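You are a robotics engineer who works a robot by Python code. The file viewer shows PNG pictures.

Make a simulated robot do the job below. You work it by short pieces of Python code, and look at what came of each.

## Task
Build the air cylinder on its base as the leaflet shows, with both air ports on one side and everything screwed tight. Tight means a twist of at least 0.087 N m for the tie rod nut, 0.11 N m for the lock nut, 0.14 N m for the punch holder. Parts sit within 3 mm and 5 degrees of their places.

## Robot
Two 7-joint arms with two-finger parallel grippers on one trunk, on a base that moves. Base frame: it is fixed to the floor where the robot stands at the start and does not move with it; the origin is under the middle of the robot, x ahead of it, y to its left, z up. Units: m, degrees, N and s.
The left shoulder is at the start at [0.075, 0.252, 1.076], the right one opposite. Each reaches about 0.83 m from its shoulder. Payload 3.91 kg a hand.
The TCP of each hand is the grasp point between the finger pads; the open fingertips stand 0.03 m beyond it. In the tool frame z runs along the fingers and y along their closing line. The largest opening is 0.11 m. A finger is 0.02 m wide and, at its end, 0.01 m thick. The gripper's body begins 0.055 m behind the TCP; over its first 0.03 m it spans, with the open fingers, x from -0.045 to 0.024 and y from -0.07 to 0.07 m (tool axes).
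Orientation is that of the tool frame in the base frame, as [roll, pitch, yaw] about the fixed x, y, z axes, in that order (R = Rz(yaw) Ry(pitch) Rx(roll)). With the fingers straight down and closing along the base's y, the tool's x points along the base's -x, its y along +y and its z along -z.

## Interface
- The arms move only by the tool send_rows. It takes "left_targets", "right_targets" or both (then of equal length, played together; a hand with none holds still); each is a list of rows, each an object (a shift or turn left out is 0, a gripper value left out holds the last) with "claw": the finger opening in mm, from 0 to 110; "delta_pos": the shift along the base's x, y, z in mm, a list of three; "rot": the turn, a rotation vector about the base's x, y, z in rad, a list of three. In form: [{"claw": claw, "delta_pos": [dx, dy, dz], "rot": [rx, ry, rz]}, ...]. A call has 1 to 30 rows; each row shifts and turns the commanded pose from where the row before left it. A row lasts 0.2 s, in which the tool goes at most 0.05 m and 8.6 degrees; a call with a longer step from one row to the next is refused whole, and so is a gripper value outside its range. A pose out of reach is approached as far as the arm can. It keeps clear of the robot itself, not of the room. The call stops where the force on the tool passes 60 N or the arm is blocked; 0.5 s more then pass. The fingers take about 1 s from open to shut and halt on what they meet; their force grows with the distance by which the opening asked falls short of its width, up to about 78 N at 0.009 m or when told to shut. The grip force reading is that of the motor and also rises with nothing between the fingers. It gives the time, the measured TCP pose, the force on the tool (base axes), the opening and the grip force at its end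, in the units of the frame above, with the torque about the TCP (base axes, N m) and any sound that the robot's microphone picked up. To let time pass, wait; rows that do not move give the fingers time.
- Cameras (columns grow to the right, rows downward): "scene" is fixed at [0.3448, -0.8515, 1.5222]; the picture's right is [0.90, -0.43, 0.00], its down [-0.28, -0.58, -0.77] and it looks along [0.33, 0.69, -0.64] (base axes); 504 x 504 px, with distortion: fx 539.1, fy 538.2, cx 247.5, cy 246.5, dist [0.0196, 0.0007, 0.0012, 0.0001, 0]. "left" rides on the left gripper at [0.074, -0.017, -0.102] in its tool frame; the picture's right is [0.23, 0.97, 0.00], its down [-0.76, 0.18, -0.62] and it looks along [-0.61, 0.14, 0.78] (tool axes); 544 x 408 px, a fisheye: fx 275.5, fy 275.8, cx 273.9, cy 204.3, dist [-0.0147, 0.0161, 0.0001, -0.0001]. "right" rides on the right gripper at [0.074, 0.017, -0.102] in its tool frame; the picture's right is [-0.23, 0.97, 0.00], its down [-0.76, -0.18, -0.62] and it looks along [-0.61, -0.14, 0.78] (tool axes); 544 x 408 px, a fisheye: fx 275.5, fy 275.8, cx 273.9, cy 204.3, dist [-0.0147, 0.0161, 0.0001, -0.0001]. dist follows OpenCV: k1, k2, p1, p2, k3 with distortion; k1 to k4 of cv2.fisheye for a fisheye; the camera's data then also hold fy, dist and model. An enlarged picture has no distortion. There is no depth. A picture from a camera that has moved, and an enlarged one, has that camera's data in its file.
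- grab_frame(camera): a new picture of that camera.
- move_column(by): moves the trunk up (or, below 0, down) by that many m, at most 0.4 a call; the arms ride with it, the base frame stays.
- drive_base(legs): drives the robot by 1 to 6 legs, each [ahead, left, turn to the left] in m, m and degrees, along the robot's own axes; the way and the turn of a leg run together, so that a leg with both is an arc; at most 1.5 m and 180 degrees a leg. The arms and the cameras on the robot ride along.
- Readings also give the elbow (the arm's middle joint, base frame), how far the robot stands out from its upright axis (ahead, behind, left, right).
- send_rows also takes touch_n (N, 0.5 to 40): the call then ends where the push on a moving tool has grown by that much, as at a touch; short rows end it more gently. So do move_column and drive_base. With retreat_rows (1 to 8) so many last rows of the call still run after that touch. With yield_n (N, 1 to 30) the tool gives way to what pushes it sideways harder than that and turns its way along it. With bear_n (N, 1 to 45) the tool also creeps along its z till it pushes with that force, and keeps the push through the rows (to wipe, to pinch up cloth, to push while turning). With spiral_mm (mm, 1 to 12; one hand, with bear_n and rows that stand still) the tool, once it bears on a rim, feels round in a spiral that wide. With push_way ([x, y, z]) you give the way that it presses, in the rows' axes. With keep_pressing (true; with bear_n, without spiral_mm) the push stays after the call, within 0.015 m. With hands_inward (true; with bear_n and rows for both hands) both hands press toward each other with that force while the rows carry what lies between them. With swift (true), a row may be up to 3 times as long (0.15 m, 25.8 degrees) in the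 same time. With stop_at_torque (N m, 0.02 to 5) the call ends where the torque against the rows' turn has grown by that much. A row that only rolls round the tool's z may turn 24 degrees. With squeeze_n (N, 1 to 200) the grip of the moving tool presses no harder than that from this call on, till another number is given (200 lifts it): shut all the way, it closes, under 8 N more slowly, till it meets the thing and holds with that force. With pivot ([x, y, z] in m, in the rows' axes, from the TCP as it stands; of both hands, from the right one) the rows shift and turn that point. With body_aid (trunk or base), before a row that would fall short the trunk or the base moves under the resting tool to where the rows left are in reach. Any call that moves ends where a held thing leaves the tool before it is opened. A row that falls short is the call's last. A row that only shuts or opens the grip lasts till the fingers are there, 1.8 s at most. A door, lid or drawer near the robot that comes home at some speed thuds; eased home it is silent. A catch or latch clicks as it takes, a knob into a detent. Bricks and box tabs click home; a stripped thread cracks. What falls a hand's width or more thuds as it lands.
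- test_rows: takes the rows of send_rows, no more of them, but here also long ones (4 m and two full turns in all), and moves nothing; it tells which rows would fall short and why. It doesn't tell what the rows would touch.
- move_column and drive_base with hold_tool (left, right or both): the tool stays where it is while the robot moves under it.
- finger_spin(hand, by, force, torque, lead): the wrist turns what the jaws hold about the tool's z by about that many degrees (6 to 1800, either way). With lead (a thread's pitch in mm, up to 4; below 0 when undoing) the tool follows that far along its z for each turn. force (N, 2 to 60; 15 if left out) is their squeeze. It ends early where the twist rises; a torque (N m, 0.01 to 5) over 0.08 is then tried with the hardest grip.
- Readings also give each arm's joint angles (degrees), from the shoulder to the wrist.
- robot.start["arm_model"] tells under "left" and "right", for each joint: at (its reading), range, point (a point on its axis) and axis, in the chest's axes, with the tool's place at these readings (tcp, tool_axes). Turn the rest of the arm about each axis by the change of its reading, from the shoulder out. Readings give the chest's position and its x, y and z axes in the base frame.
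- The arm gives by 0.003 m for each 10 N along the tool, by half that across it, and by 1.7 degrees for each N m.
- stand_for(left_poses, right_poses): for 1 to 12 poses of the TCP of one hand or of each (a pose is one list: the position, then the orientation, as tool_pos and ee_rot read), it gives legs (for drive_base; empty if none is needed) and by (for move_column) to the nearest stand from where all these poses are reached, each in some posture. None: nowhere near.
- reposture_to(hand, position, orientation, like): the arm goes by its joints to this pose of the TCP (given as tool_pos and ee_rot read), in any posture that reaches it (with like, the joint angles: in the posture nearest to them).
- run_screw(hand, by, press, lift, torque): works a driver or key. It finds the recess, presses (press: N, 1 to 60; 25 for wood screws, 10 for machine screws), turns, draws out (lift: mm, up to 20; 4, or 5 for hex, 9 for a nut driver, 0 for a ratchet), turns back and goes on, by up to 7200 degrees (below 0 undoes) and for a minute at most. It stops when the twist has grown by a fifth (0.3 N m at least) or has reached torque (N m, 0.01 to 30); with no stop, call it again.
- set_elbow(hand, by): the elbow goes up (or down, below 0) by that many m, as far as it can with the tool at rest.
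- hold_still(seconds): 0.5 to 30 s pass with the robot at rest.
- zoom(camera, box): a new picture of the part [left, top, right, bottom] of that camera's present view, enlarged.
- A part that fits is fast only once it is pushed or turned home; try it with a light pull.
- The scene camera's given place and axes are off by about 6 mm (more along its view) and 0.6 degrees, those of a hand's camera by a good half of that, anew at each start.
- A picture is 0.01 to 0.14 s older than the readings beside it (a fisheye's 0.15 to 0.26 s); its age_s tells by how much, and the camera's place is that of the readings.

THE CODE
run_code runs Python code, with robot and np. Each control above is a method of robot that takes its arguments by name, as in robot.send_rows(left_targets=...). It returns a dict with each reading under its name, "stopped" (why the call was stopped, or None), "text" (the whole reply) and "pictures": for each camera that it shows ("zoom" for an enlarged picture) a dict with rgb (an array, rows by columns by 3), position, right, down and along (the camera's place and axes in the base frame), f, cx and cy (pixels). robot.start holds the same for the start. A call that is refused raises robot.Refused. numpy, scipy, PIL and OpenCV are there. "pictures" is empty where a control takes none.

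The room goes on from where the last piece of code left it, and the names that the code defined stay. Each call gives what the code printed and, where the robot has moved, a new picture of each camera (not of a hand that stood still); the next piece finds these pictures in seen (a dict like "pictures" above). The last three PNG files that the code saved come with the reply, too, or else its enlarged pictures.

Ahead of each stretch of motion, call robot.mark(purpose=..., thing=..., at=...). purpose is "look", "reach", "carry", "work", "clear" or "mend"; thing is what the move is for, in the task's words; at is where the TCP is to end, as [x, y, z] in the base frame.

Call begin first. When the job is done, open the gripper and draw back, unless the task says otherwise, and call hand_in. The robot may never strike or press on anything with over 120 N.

Request:
begin()

```text
The code runs in /workdir/runs/start0.
time: 0.0
left_tool_pos: [0.429, 0.048, 1.1135]
left_ee_rot: [-179.9, 0.0, -179.9]
left_contact_force: [0.4, 0.2, 0.6]
left_ft_torque: [-0.01, -0.03, 0.02]
left_opening: 0.1101
left_grip_force: 0.0
left_joint angles: [135.1, 16.8, -66.2, 97.5, -71.8, 114.8, -92.4]
left_elbow: [0.3856, 0.3223, 1.1659]
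right_tool_pos: [0.3195, -0.2909, 1.1841]
right_ee_rot: [-180.0, 0.2, -180.0]
right_contact_force: [1.0, 0.6, -0.5]
right_ft_torque: [0.01, 0.01, 0.02]
right_opening: 0.1098
right_grip_force: 0.1
right_joint angles: [31.7, 130.2, 39.3, 116.7, 143.5, -98.3, 45.7]
right_elbow: [0.0968, -0.4918, 1.3067]
trunk travel left (down, up): [-0.34, 0.175]
robot x, y, heading: [0.002, -0.0016, -0.0]
stands out: [0.483, 0.309, 0.391, 0.574]
chest position: [0.0573, -0.0011, 1.0864]
chest axes: [[0.8536, 0.0, -0.5209], [0.0, 1.0, 0.0], [0.5209, 0.0, 0.8536]]
at 0 s; pictures: scene, right, left
```

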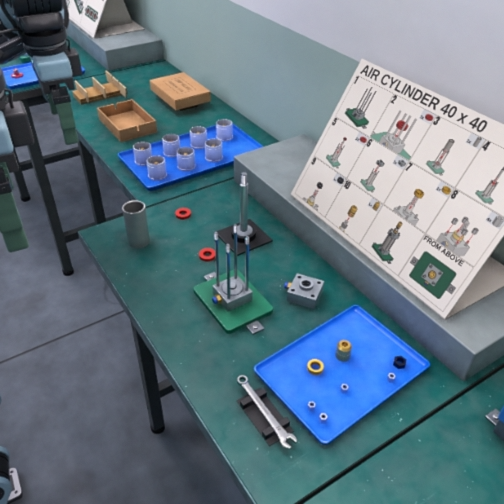

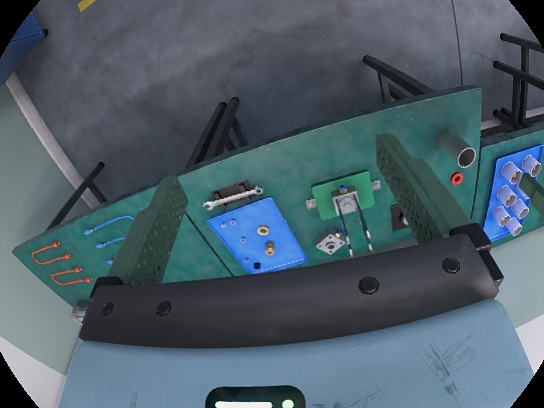

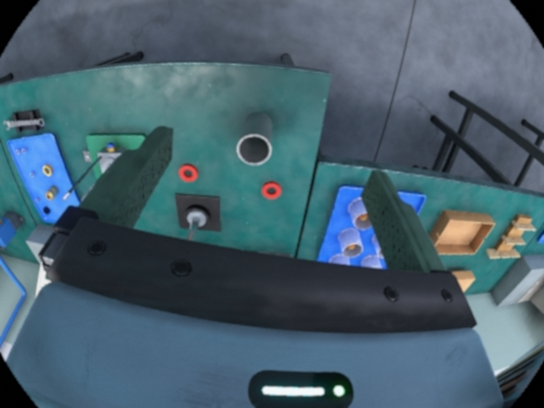

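```python
from PIL import Image
import cv2
def save(p,name,scale=1):
    im=Image.fromarray(p['rgb'] if isinstance(p,dict) else p)
    if scale!=1: im=im.resize((int(im.width*scale),int(im.height*scale)),Image.LANCZOS)
    im.save(name)
def zoom(cam,box,name=None,scale=1):
    r=robot.zoom(camera=cam,box=[int(b) for b in box])
    p=r['pictures']['zoom']
    if name: save(p,name,scale)
    return p
p=zoom('scene',[285,50,504,320],'a.png',2)
print(p['rgb'].shape, {k:v for k,v in p.items() if k!='rgb'})
p=zoom('scene',[325,65,415,155],'b.png',2)
p=zoom('scene',[400,100,504,204],'c.png',2)
print(robot.start.keys())
print(robot.start['arm_model'])
```

```text
(504, 504, 3) {'position': array([ 0.3448, -0.8515,  1.5222]), 'right': array([ 0.9024, -0.431 ,  0.    ]), 'down': array([-0.277, -0.58 , -0.766]), 'along': array([ 0.3302,  0.6912, -0.6428]), 'f': 1005.8, 'cx': 23.6, 'cy': 366.7, 'age_s': 0.124}
dict_keys(['stopped', 'text', 'time', 'left_tool_pos', 'left_ee_rot', 'left_contact_force', 'left_ft_torque', 'left_opening', 'left_grip_force', 'left_joint angles', 'left_elbow', 'right_tool_pos', 'right_ee_rot', 'right_contact_force', 'right_ft_torque', 'right_opening', 'right_grip_force', 'right_joint angles', 'right_elbow', 'trunk travel left (down, up)', 'robot x, y, heading', 'stands out', 'chest position', 'chest axes', 'pictures', 'arm_model'])
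{'left': {'at': [135.05, 16.76, -66.25, 97.49, -71.82, 114.85, -92.42], 'range': [[-66.0, 170.0], [-23.0, 147.0], [-147.0, 147.0], [2.0, 144.0], [-164.0, 164.0], [-115.0, 115.0], [-172.0, 172.0]], 'point': [[0.02, 0.182, 0.0], [0.02, 0.252, 0.0], [0.0875, 0.2808, 0.0677], [0.2422, 0.3217, 0.2397], [0.2436, 0.2377, 0.2989], [0.2048, 0.0484, 0.3781], [0.2334, 0.0484, 0.3312]], 'axis': [[0.0, -1.0, 0.0], [-0.7078, 0.0, 0.7064], [-0.6764, -0.2884, -0.6777], [0.7299, -0.3857, -0.5644], [0.1859, 0.9065, -0.379], [0.8527, 0.0428, 0.5206], [-0.5211, 0.0002, 0.8535]], 'slides': [False, False, False, False, False, False, False], 'tcp': [0.3038, 0.0483, 0.216], 'tool_axes': [[-0.8535, -0.0005, -0.5211], [-0.0004, 1.0, -0.0004], [0.5211, -0.0002, -0.8535]]}, 'right': {'at': [31.72, 130.24, 39.26, 116.71, 143.53, -98.31, 45.72], 'range': [[-66.0, 170.0], [-23.0, 147.0], [-147.0, 147.0], [2.0, 144.0], [-164.0, 164.0], [-115.0, 115.0], [-172.0, 172.0]], 'point': [[0.02, -0.182, 0.0], [0.02, -0.252, 0.0], [-0.0139, -0.3282, 0.0549], [-0.0809, -0.4938, 0.2074], [-0.034, -0.4391, 0.2807], [0.0734, -0.2911, 0.3818], [0.1021, -0.2911, 0.3349]], 'axis': [[0.0, -1.0, 0.0], [-0.8506, 0.0, -0.5258], [-0.3397, -0.7633, 0.5495], [-0.8491, 0.5002, 0.17], [0.5141, 0.7083, 0.4838], [0.6105, -0.6983, 0.3736], [0.5218, -0.0002, -0.8531]], 'slides': [False, False, False, False, False, False, False], 'tcp': [0.1725, -0.2912, 0.2197], 'tool_axes': [[-0.8531, 0.0003, -0.5218], [0.0004, 1.0, 0.0], [0.5218, -0.0002, -0.8531]]}}
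at 0 s; pictures: a.png, b.png, c.png
```

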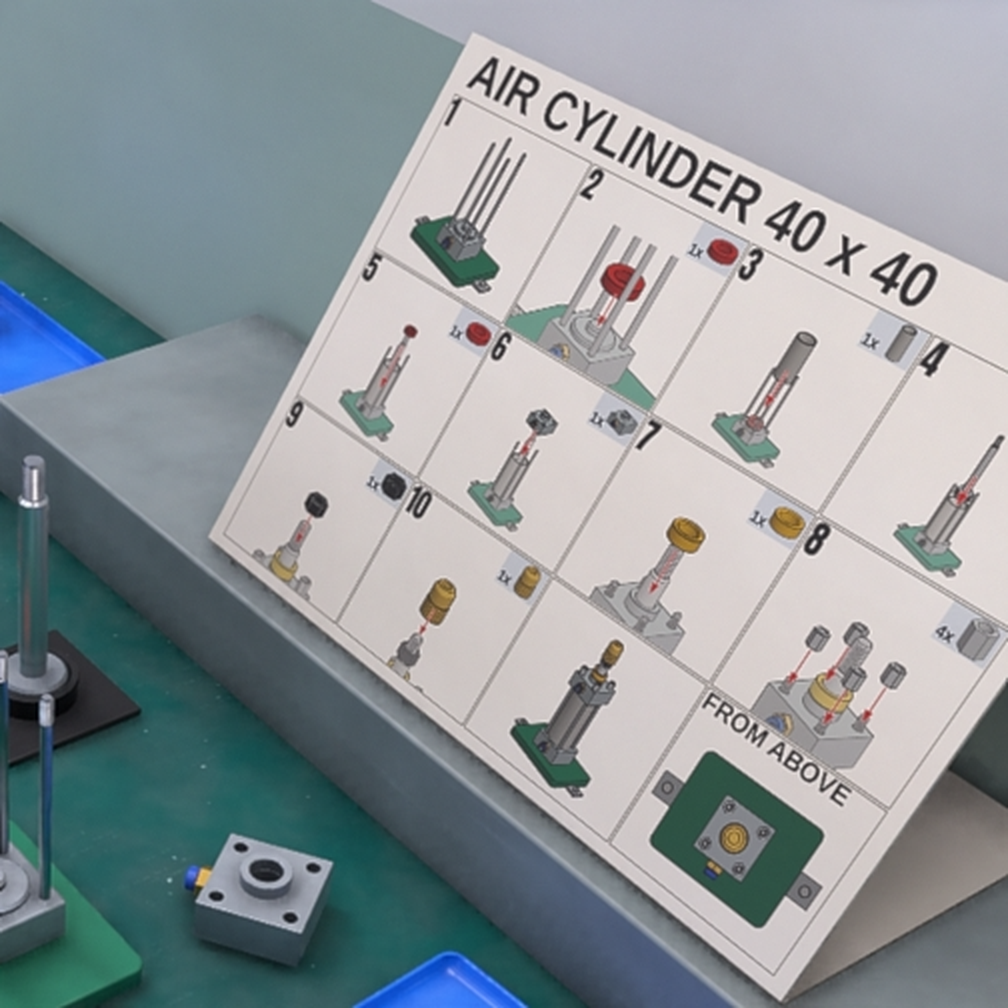

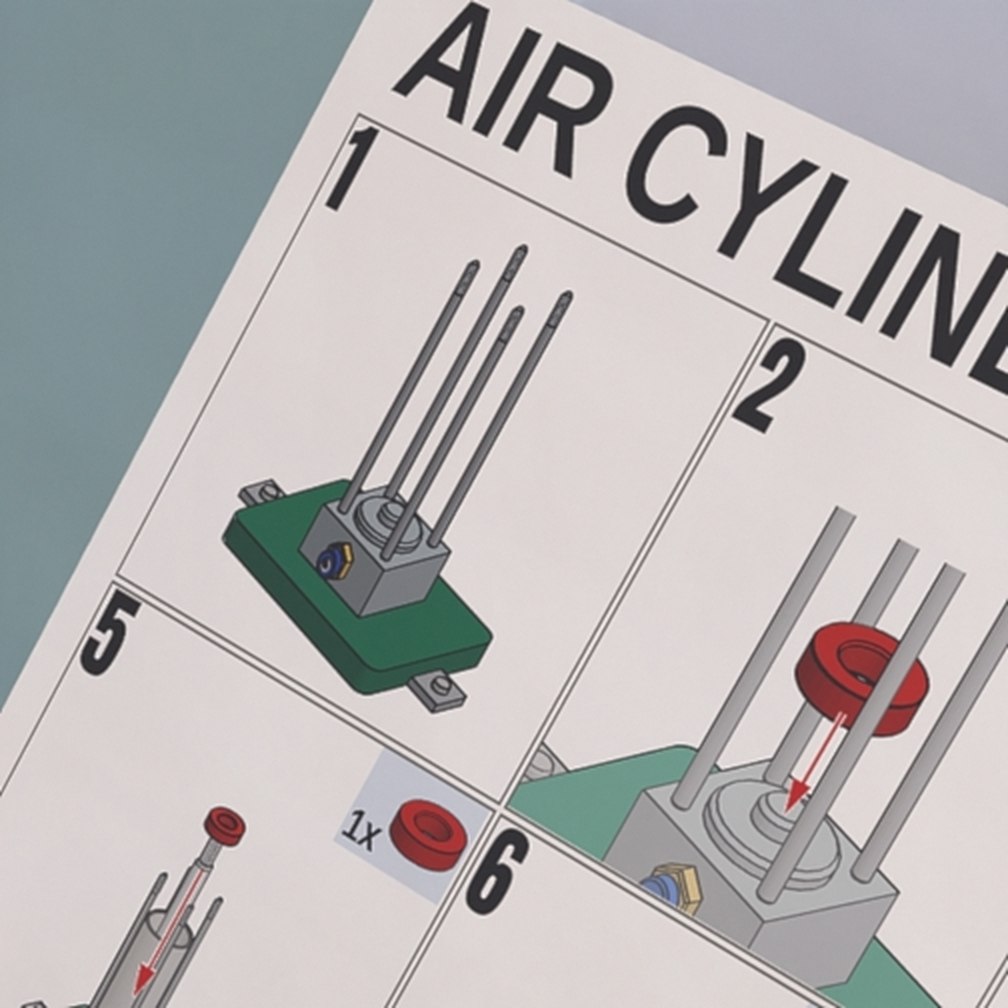

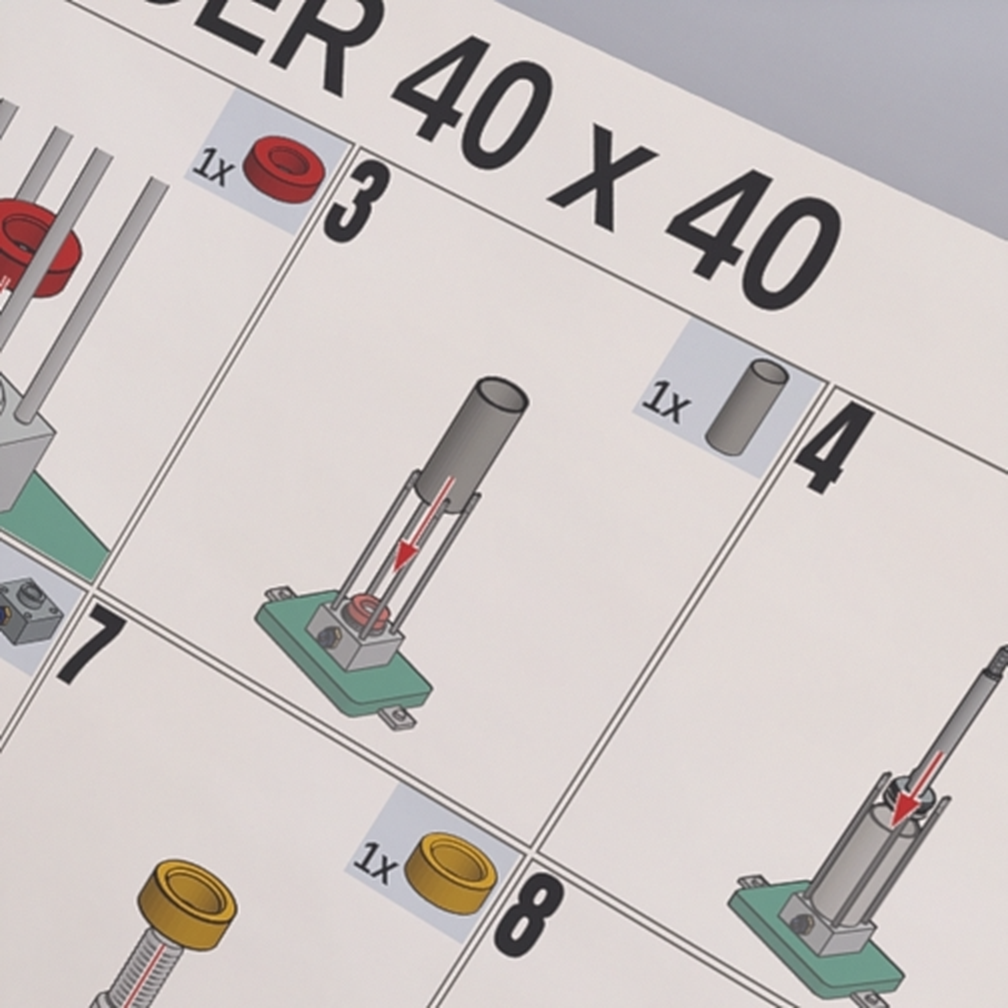

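```python
p=zoom('scene',[310,115,400,205],'a.png',2)
p=zoom('scene',[295,170,395,270],'b.png',2)
p=zoom('scene',[380,175,490,305],'c.png',2)
```

```text
at 0 s; pictures: a.png, b.png, c.png
```

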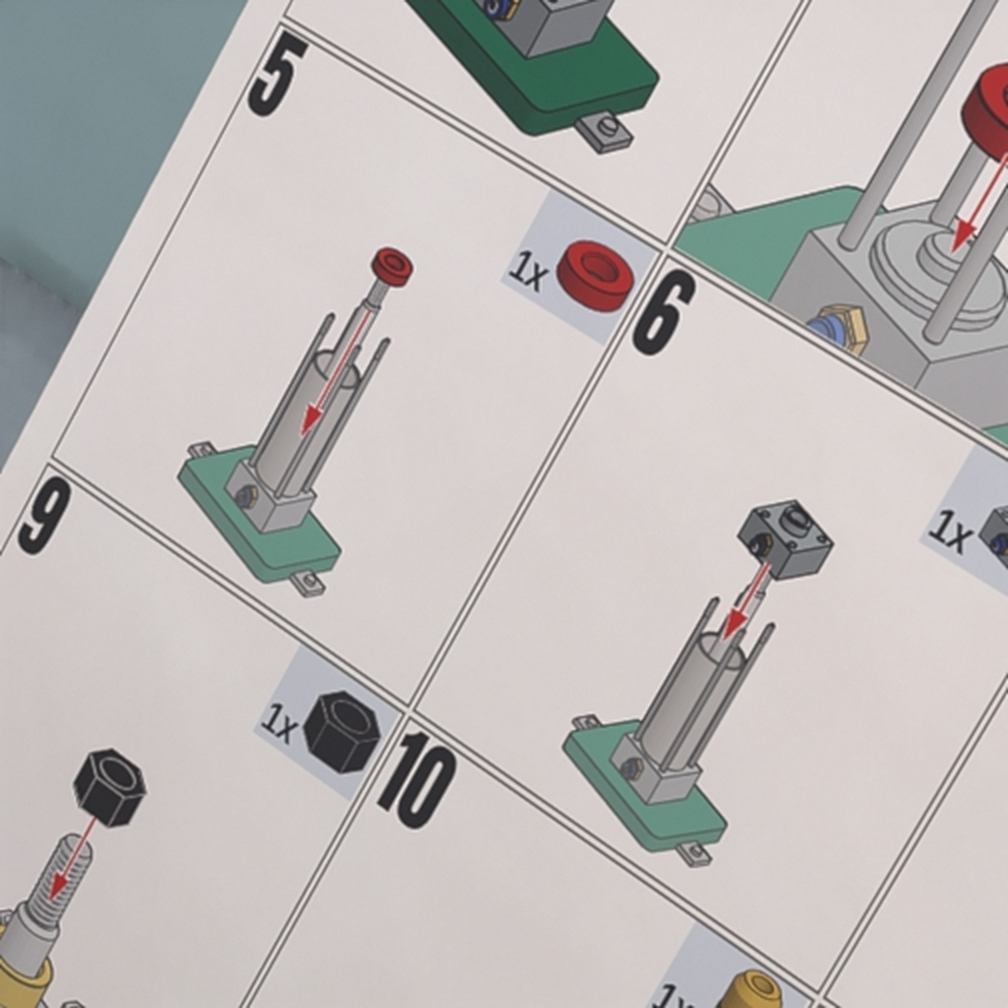

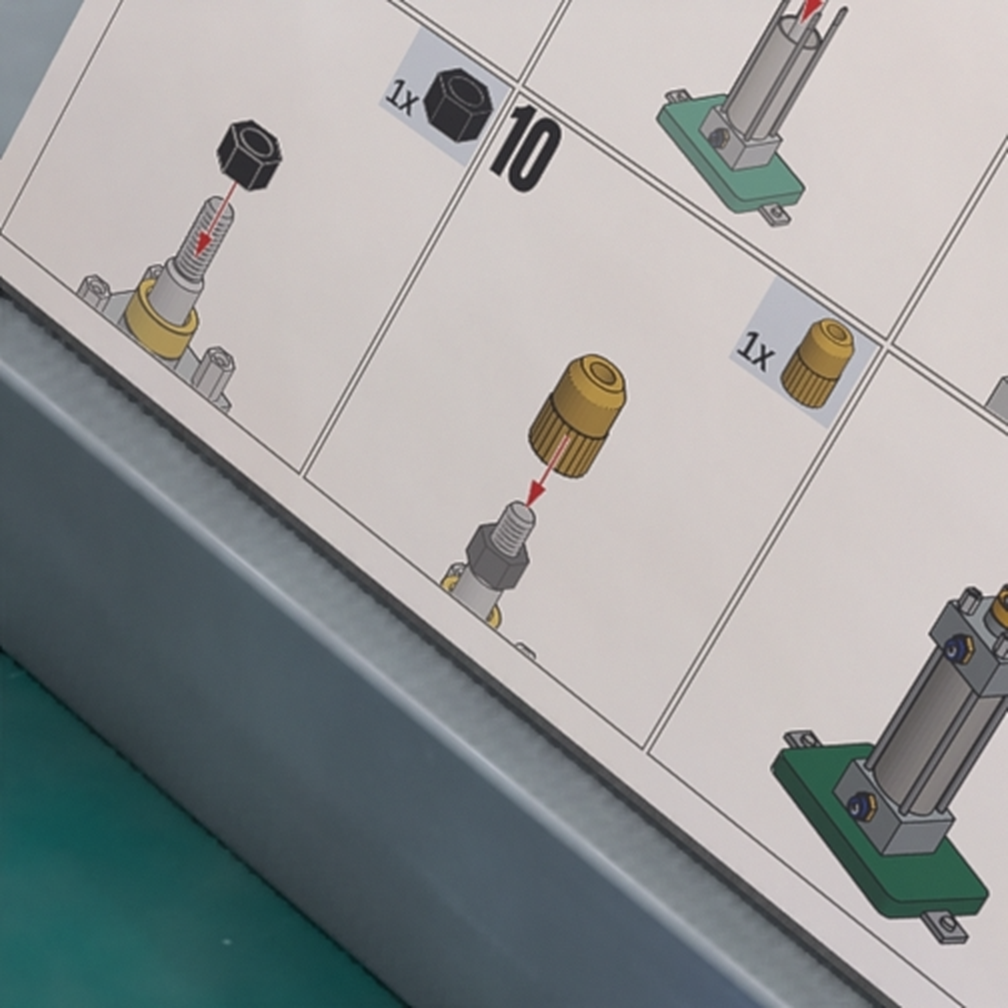

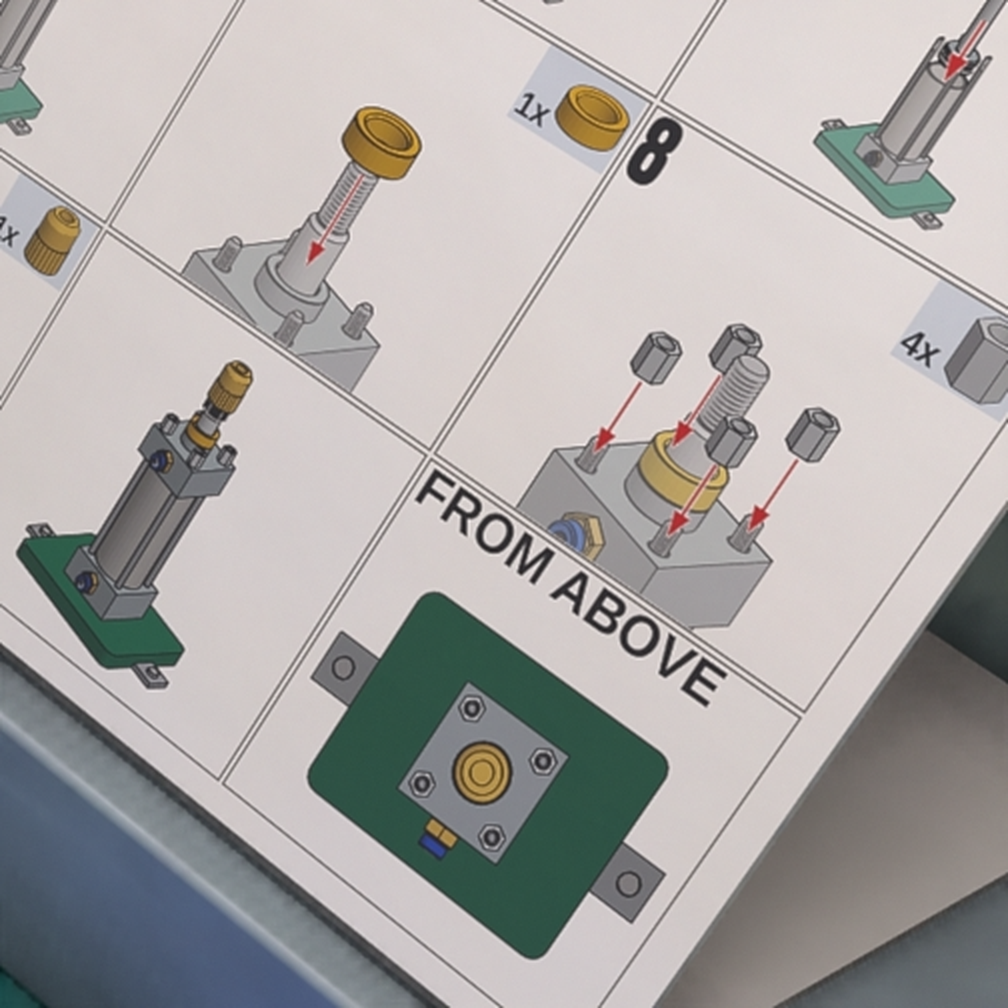

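```python
p=zoom('scene',[185,215,305,335],'a.png',2)
p=zoom('scene',[110,160,280,290],'b.png',2)
p=zoom('scene',[230,265,440,455],'c.png',2)
```

```text
at 0 s; pictures: a.png, b.png, c.png
```

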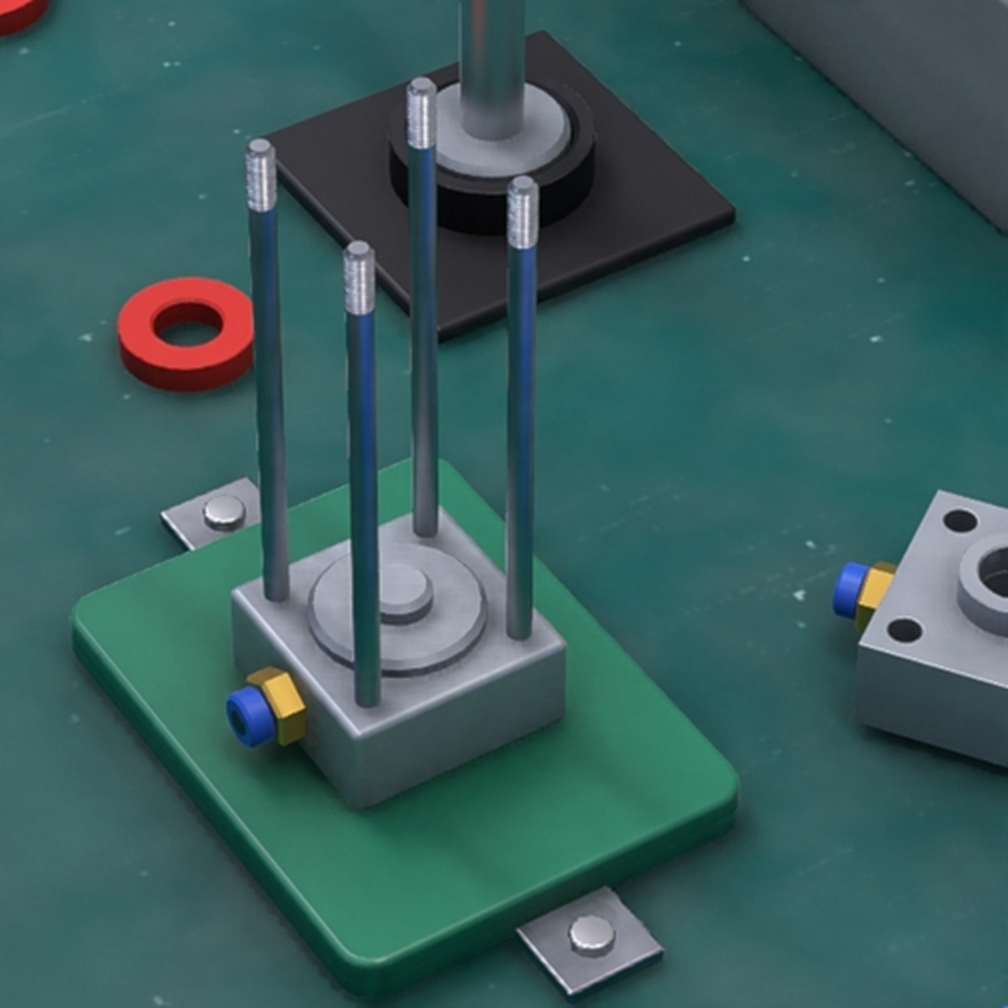

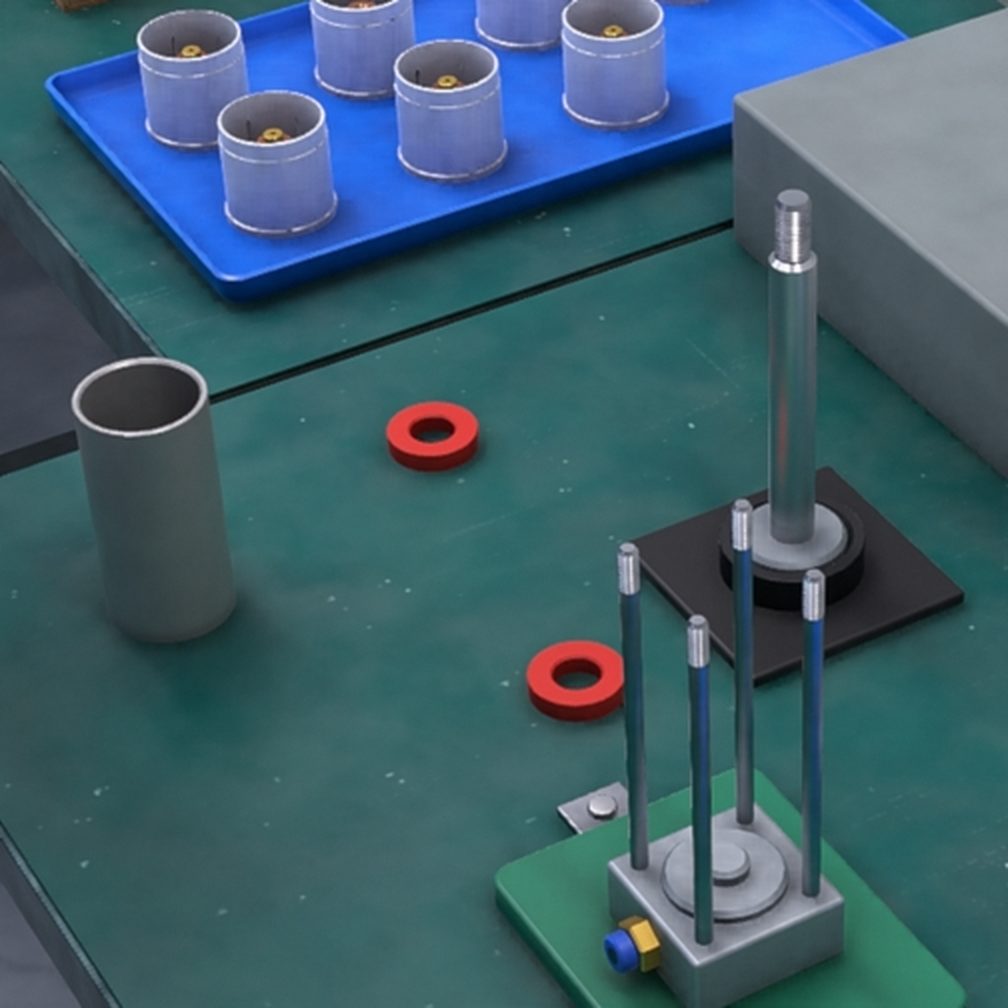

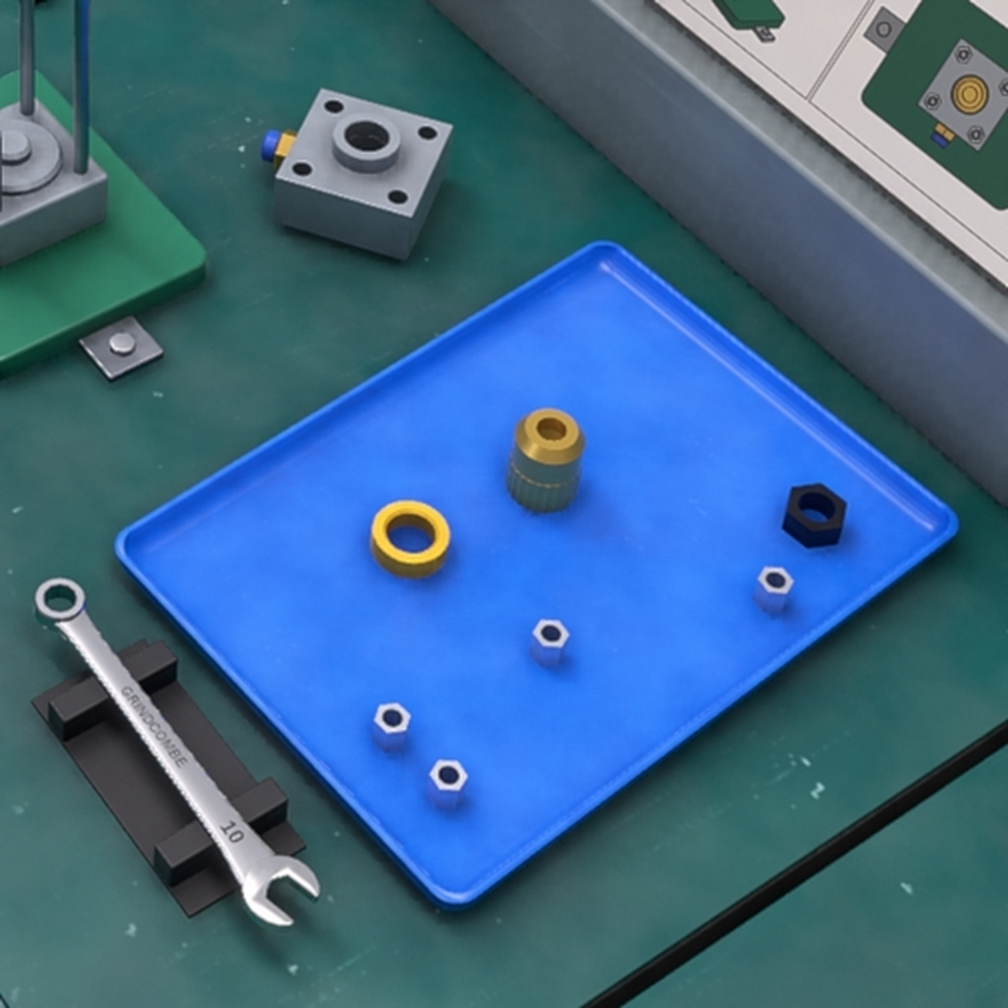

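```python
Z={}
Z['r1']=zoom('right',[300,160,400,260],'a.png',2)
Z['r2']=zoom('right',[200,175,310,285],'b.png',2)
Z['l1']=zoom('left',[160,105,300,245],'c.png',2)
for k in Z: print(k,Z[k]['rgb'].shape,{kk:v for kk,v in Z[k].items() if kk!='rgb'})
print({kk:v for kk,v in robot.start['pictures']['left'].items() if kk!='rgb'})
```

```text
r1 (544, 544, 3) {'position': array([ 0.2444, -0.2748,  1.2839]), 'right': array([ 2.266e-01,  9.740e-01, -4.000e-04]), 'down': array([ 0.7605, -0.1767,  0.6248]), 'along': array([ 0.6085, -0.1419, -0.7808]), 'f': 1337.3, 'cx': -127.3, 'cy': 240.7, 'age_s': 0.232}
r2 (544, 544, 3) {'position': array([ 0.2444, -0.2748,  1.2839]), 'right': array([ 2.266e-01,  9.740e-01, -4.000e-04]), 'down': array([ 0.7605, -0.1767,  0.6248]), 'along': array([ 0.6085, -0.1419, -0.7808]), 'f': 1295.3, 'cx': 367.8, 'cy': 142.4, 'age_s': 0.232}
l1 (544, 544, 3) {'position': array([0.355 , 0.0329, 1.2142]), 'right': array([-2.284e-01,  9.735e-01, -6.000e-04]), 'down': array([0.7613, 0.179 , 0.6232]), 'along': array([ 0.6068,  0.1419, -0.782 ]), 'f': 968.0, 'cx': 447.3, 'cy': 390.1, 'age_s': 0.235}
{'position': array([0.355 , 0.0329, 1.2142]), 'right': array([-2.284e-01,  9.735e-01, -6.000e-04]), 'down': array([0.7613, 0.179 , 0.6232]), 'along': array([ 0.6068,  0.1419, -0.782 ]), 'f': 275.5, 'cx': 273.9, 'cy': 204.3, 'fy': 275.8, 'dist': array([-0.0147,  0.0161,  0.0001, -0.0001]), 'model': 'fisheye', 'age_s': 0.235}
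at 0 s; pictures: a.png, b.png, c.png
```

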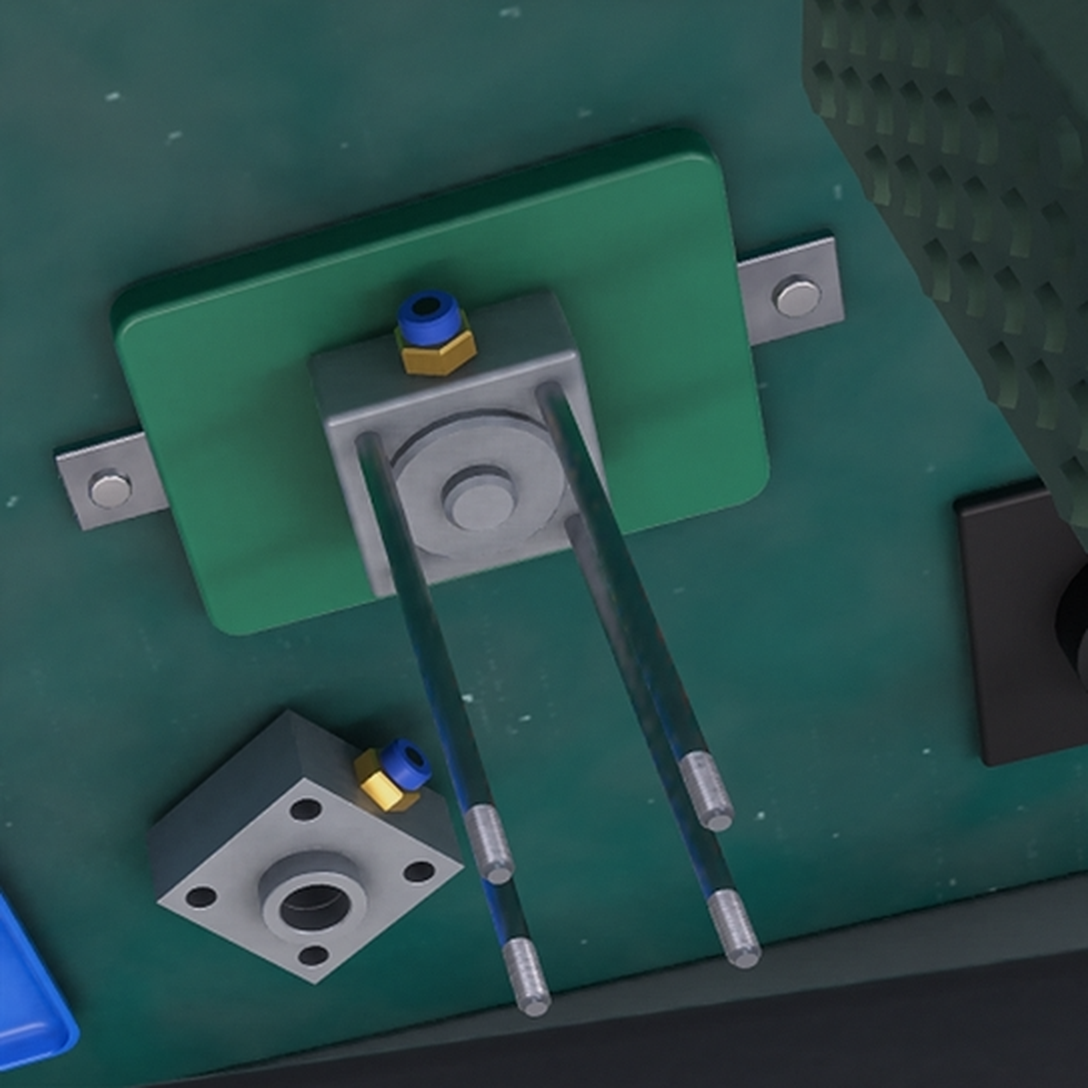

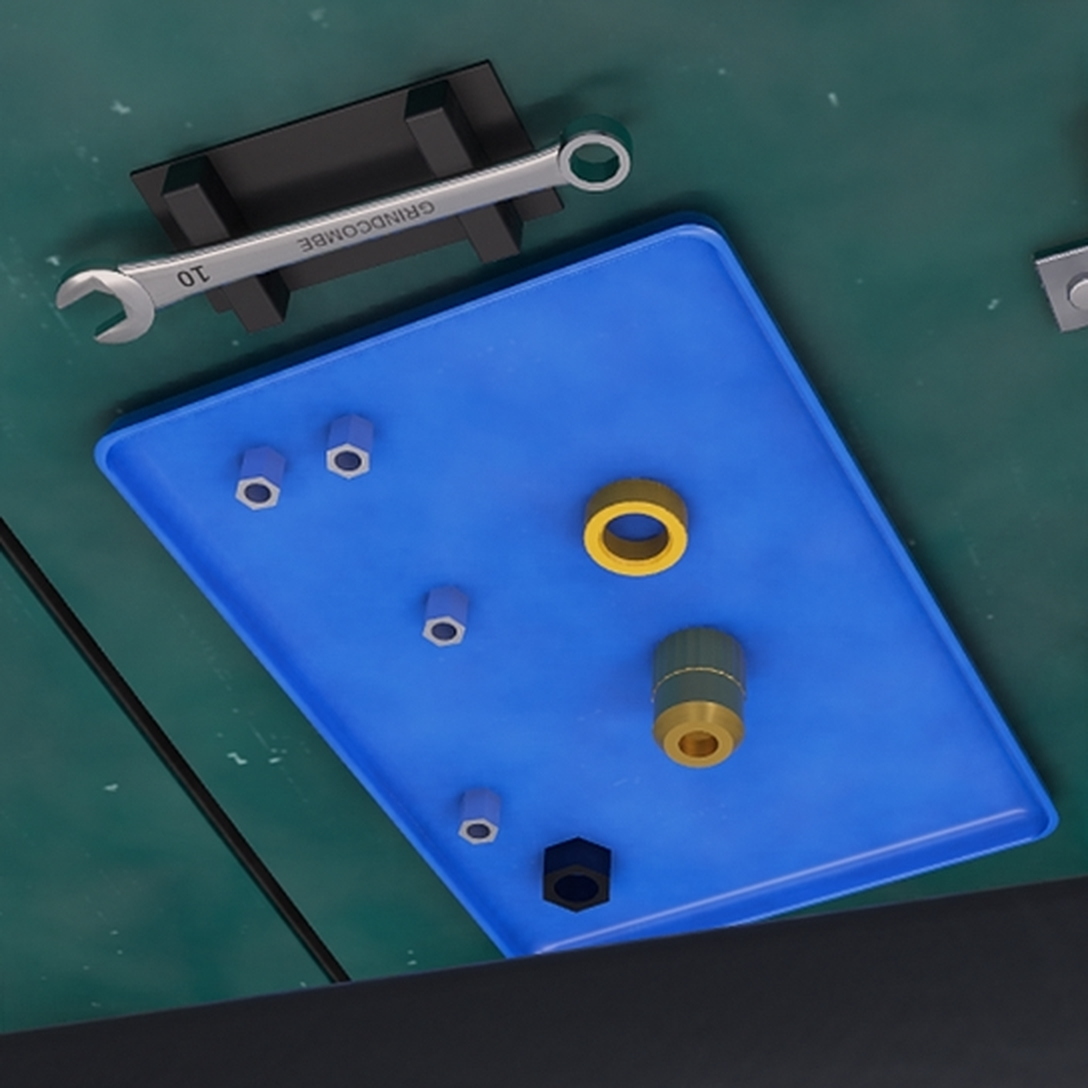

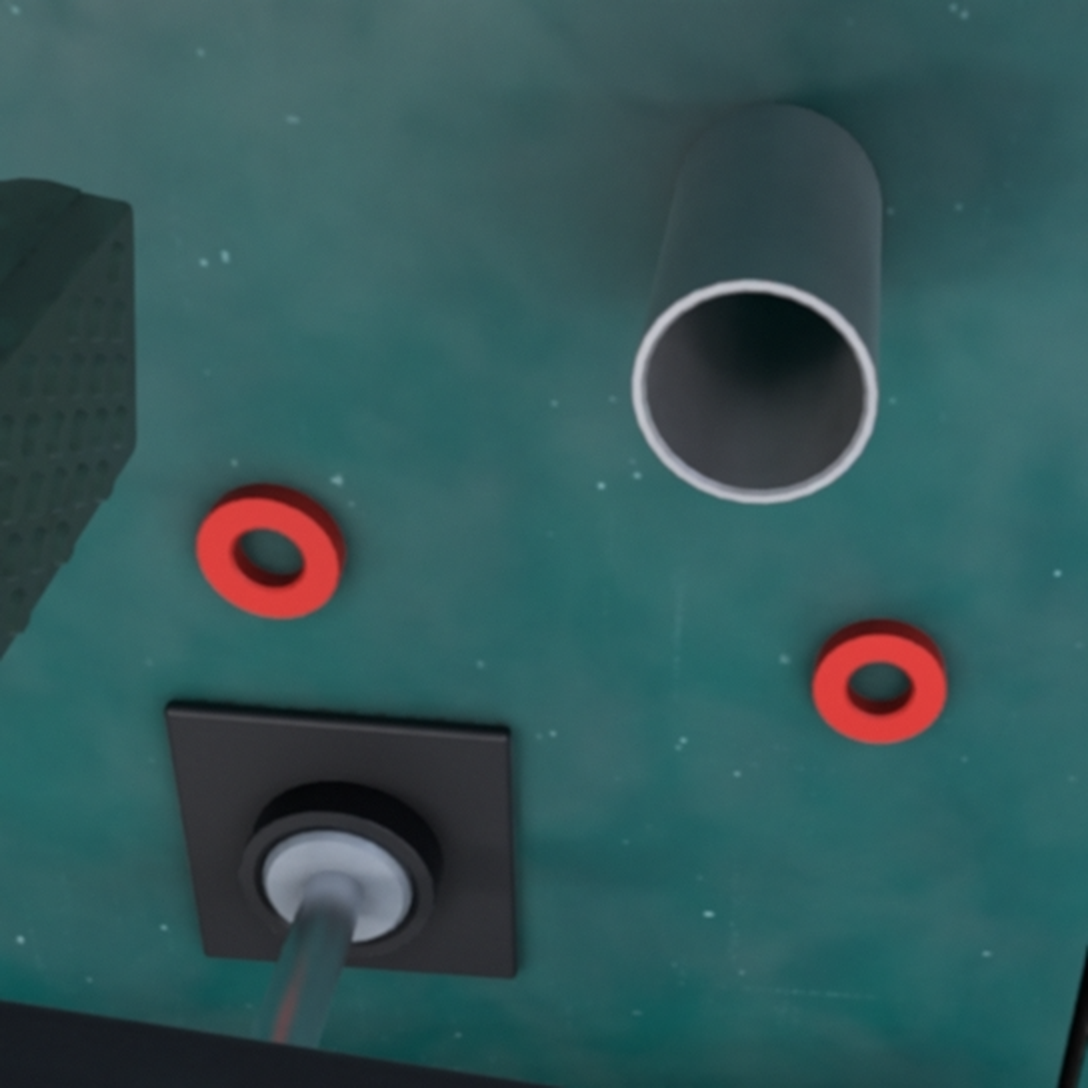

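```python
Z['s1']=zoom('scene',[185,215,305,335])
Z['s2']=zoom('scene',[110,160,280,290])
Z['s3']=zoom('scene',[230,265,440,455])
def ray(p,u,v,s=2):
    u=(u+0.5)/s-0.5; v=(v+0.5)/s-0.5
    d=np.array(p['along'])+np.array(p['right'])*(u-p['cx'])/p['f']+np.array(p['down'])*(v-p['cy'])/p['f']
    return np.array(p['position']),d/np.linalg.norm(d)
def proj(p,X,s=2):
    d=np.atleast_2d(X)-p['position']
    z=d@p['along']; u=p['cx']+p['f']*(d@p['right'])/z; v=p['cy']+p['f']*(d@p['down'])/z
    return np.stack([(u+.5)*s-.5,(v+.5)*s-.5],-1).squeeze()
def tri(*rays):
    A=np.zeros((3,3));b=np.zeros(3)
    for o,d in rays:
        M=np.eye(3)-np.outer(d,d);A+=M;b+=M@o
    X=np.linalg.solve(A,b)
    return X,[np.linalg.norm(np.cross(X-o,d)) for o,d in rays]
def onz(r,z):
    o,d=r; return o+d*(z-o[2])/d[2]
np.set_printoptions(precision=4,suppress=True,linewidth=160)
obs={
'rodA(-x,+y)':[('s1',260,146),('r1',718,822)],
'rodB(-x,-y)':[('s1',359,247),('r1',498,874)],
'rodC(+x,-y)':[('s1',523,183),('r1',535,1008)],
'rodD(+x,+y)':[('s1',421,84),('r1',745,960)],
'spig':[('s1',398,586),('r1',480,502)],
'boltR':[('s1',592,932),('r1',111,491)],
'boltL':[('s1',224,509),('r1',799,299)],
'blk1':[('s1',357,735),('r1',329,419)],
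'blk2':[('s1',233,592),('r1',577,351)],
'caph1':[('s3',302,169),('r1',305,809)],
'caph2':[('s3',333,106),('r1',419,872)],
'caph3':[('s3',428,132),('r1',314,956)],
'caph4':[('s3',398,197),('r1',201,897)],
'capboss':[('s3',367,135),('r1',314,908)],
'gland':[('s3',410,531),('r2',635,537)],
'punch':[('s3',551,429),('r2',698,743)],
'lock':[('s3',815,507),('r2',576,886)],
'n1':[('s3',392,717),('r2',348,460)],
'n2':[('s3',449,775),('r2',257,493)],
'n3':[('s3',551,633),('r2',444,631)],
'n4':[('s3',775,580),('r2',478,830)],
'wr':[('s3',60,599),('r2',594,160)],
'barrel':[('s2',140,397),('l1',755,391)],
'red1':[('s2',577,673),('l1',269,557)],
'red2':[('s2',432,430),('l1',880,688)],
'st1':[('s2',757,679),('l1',167,711)],
'st2':[('s2',964,594),('l1',206,953)],
'st3':[('s2',830,467),('l1',515,976)],
}
for k,v in obs.items():
    X,e=tri(*[ray(Z[a],u,w) for a,u,w in v]); print(k,X,np.round(np.array(e)*1000,1))
```

```text
rodA(-x,+y) [ 0.6035 -0.189   0.9611] [2.5 2.5]
rodB(-x,-y) [ 0.6086 -0.2263  0.9608] [2.3 2.3]
rodC(+x,-y) [ 0.646  -0.2217  0.9606] [2.5 2.5]
rodD(+x,+y) [ 0.6408 -0.1845  0.9611] [2.4 2.4]
spig [ 0.6241 -0.2058  0.8448] [2.4 2.4]
boltR [ 0.6341 -0.2817  0.8069] [3. 3.]
boltL [ 0.6137 -0.1301  0.8085] [2.9 2.9]
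blk1 [ 0.602  -0.2339  0.8354] [2.7 2.7]
blk2 [ 0.5952 -0.1828  0.8358] [3. 3.]
caph1 [ 0.7249 -0.25    0.8286] [2.7 2.7]
caph2 [ 0.7526 -0.225   0.8291] [2.7 2.7]
caph3 [ 0.7788 -0.253   0.8283] [2.6 2.6]
caph4 [ 0.7505 -0.2783  0.8282] [2.7 2.7]
capboss [ 0.7517 -0.2517  0.8366] [2.4 2.4]
gland [ 0.6816 -0.4043  0.8129] [2.6 2.6]
punch [ 0.7371 -0.4012  0.8339] [2.7 2.7]
lock [ 0.8111 -0.4551  0.8133] [2.7 2.7]
n1 [ 0.6383 -0.4655  0.8151] [2.8 2.8]
n2 [ 0.6436 -0.4909  0.8151] [2.8 2.8]
n3 [ 0.701  -0.4603  0.815 ] [2.8 2.8]
n4 [ 0.7794 -0.4746  0.8148] [2.7 2.7]
wr [ 0.5617 -0.3825  0.8191] [2.8 2.8]
barrel [0.5214 0.0452 0.8865] [3.1 3.1]
red1 [ 0.6346 -0.0604  0.8041] [4.2 4.2]
red2 [0.6389 0.0952 0.8037] [4.5 4.5]
st1 [ 0.6912 -0.0859  0.8007] [4.6 4.6]
st2 [ 0.7777 -0.0748  0.801 ] [5.2 5.2]
st3 [0.7671 0.0139 0.8007] [4.9 4.9]
at 0 s; pictures: 014_zoom.png, 015_zoom.png, 016_zoom.png
```

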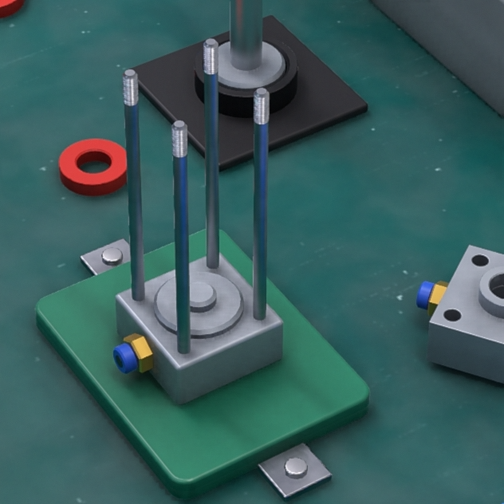

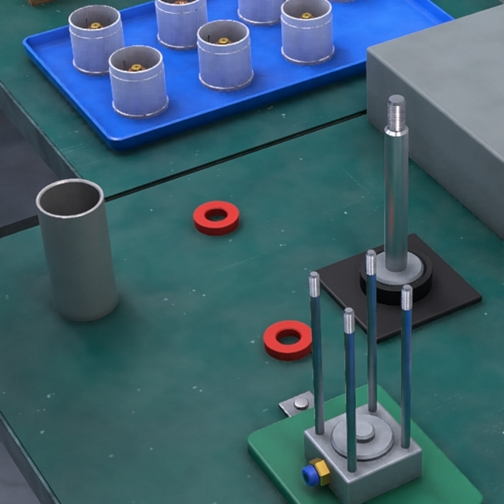

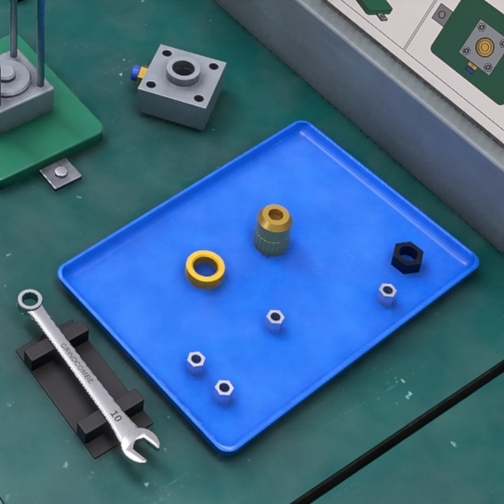

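```python
Z['sg']=zoom('scene',[0,20,150,260],'a.png',2)
Z['rf']=zoom('right',[70,120,250,330],'b.png',2)
Z['rf2']=zoom('right',[350,110,544,304],'c.png',2)
```

```text
at 0 s; pictures: a.png, b.png, c.png
```

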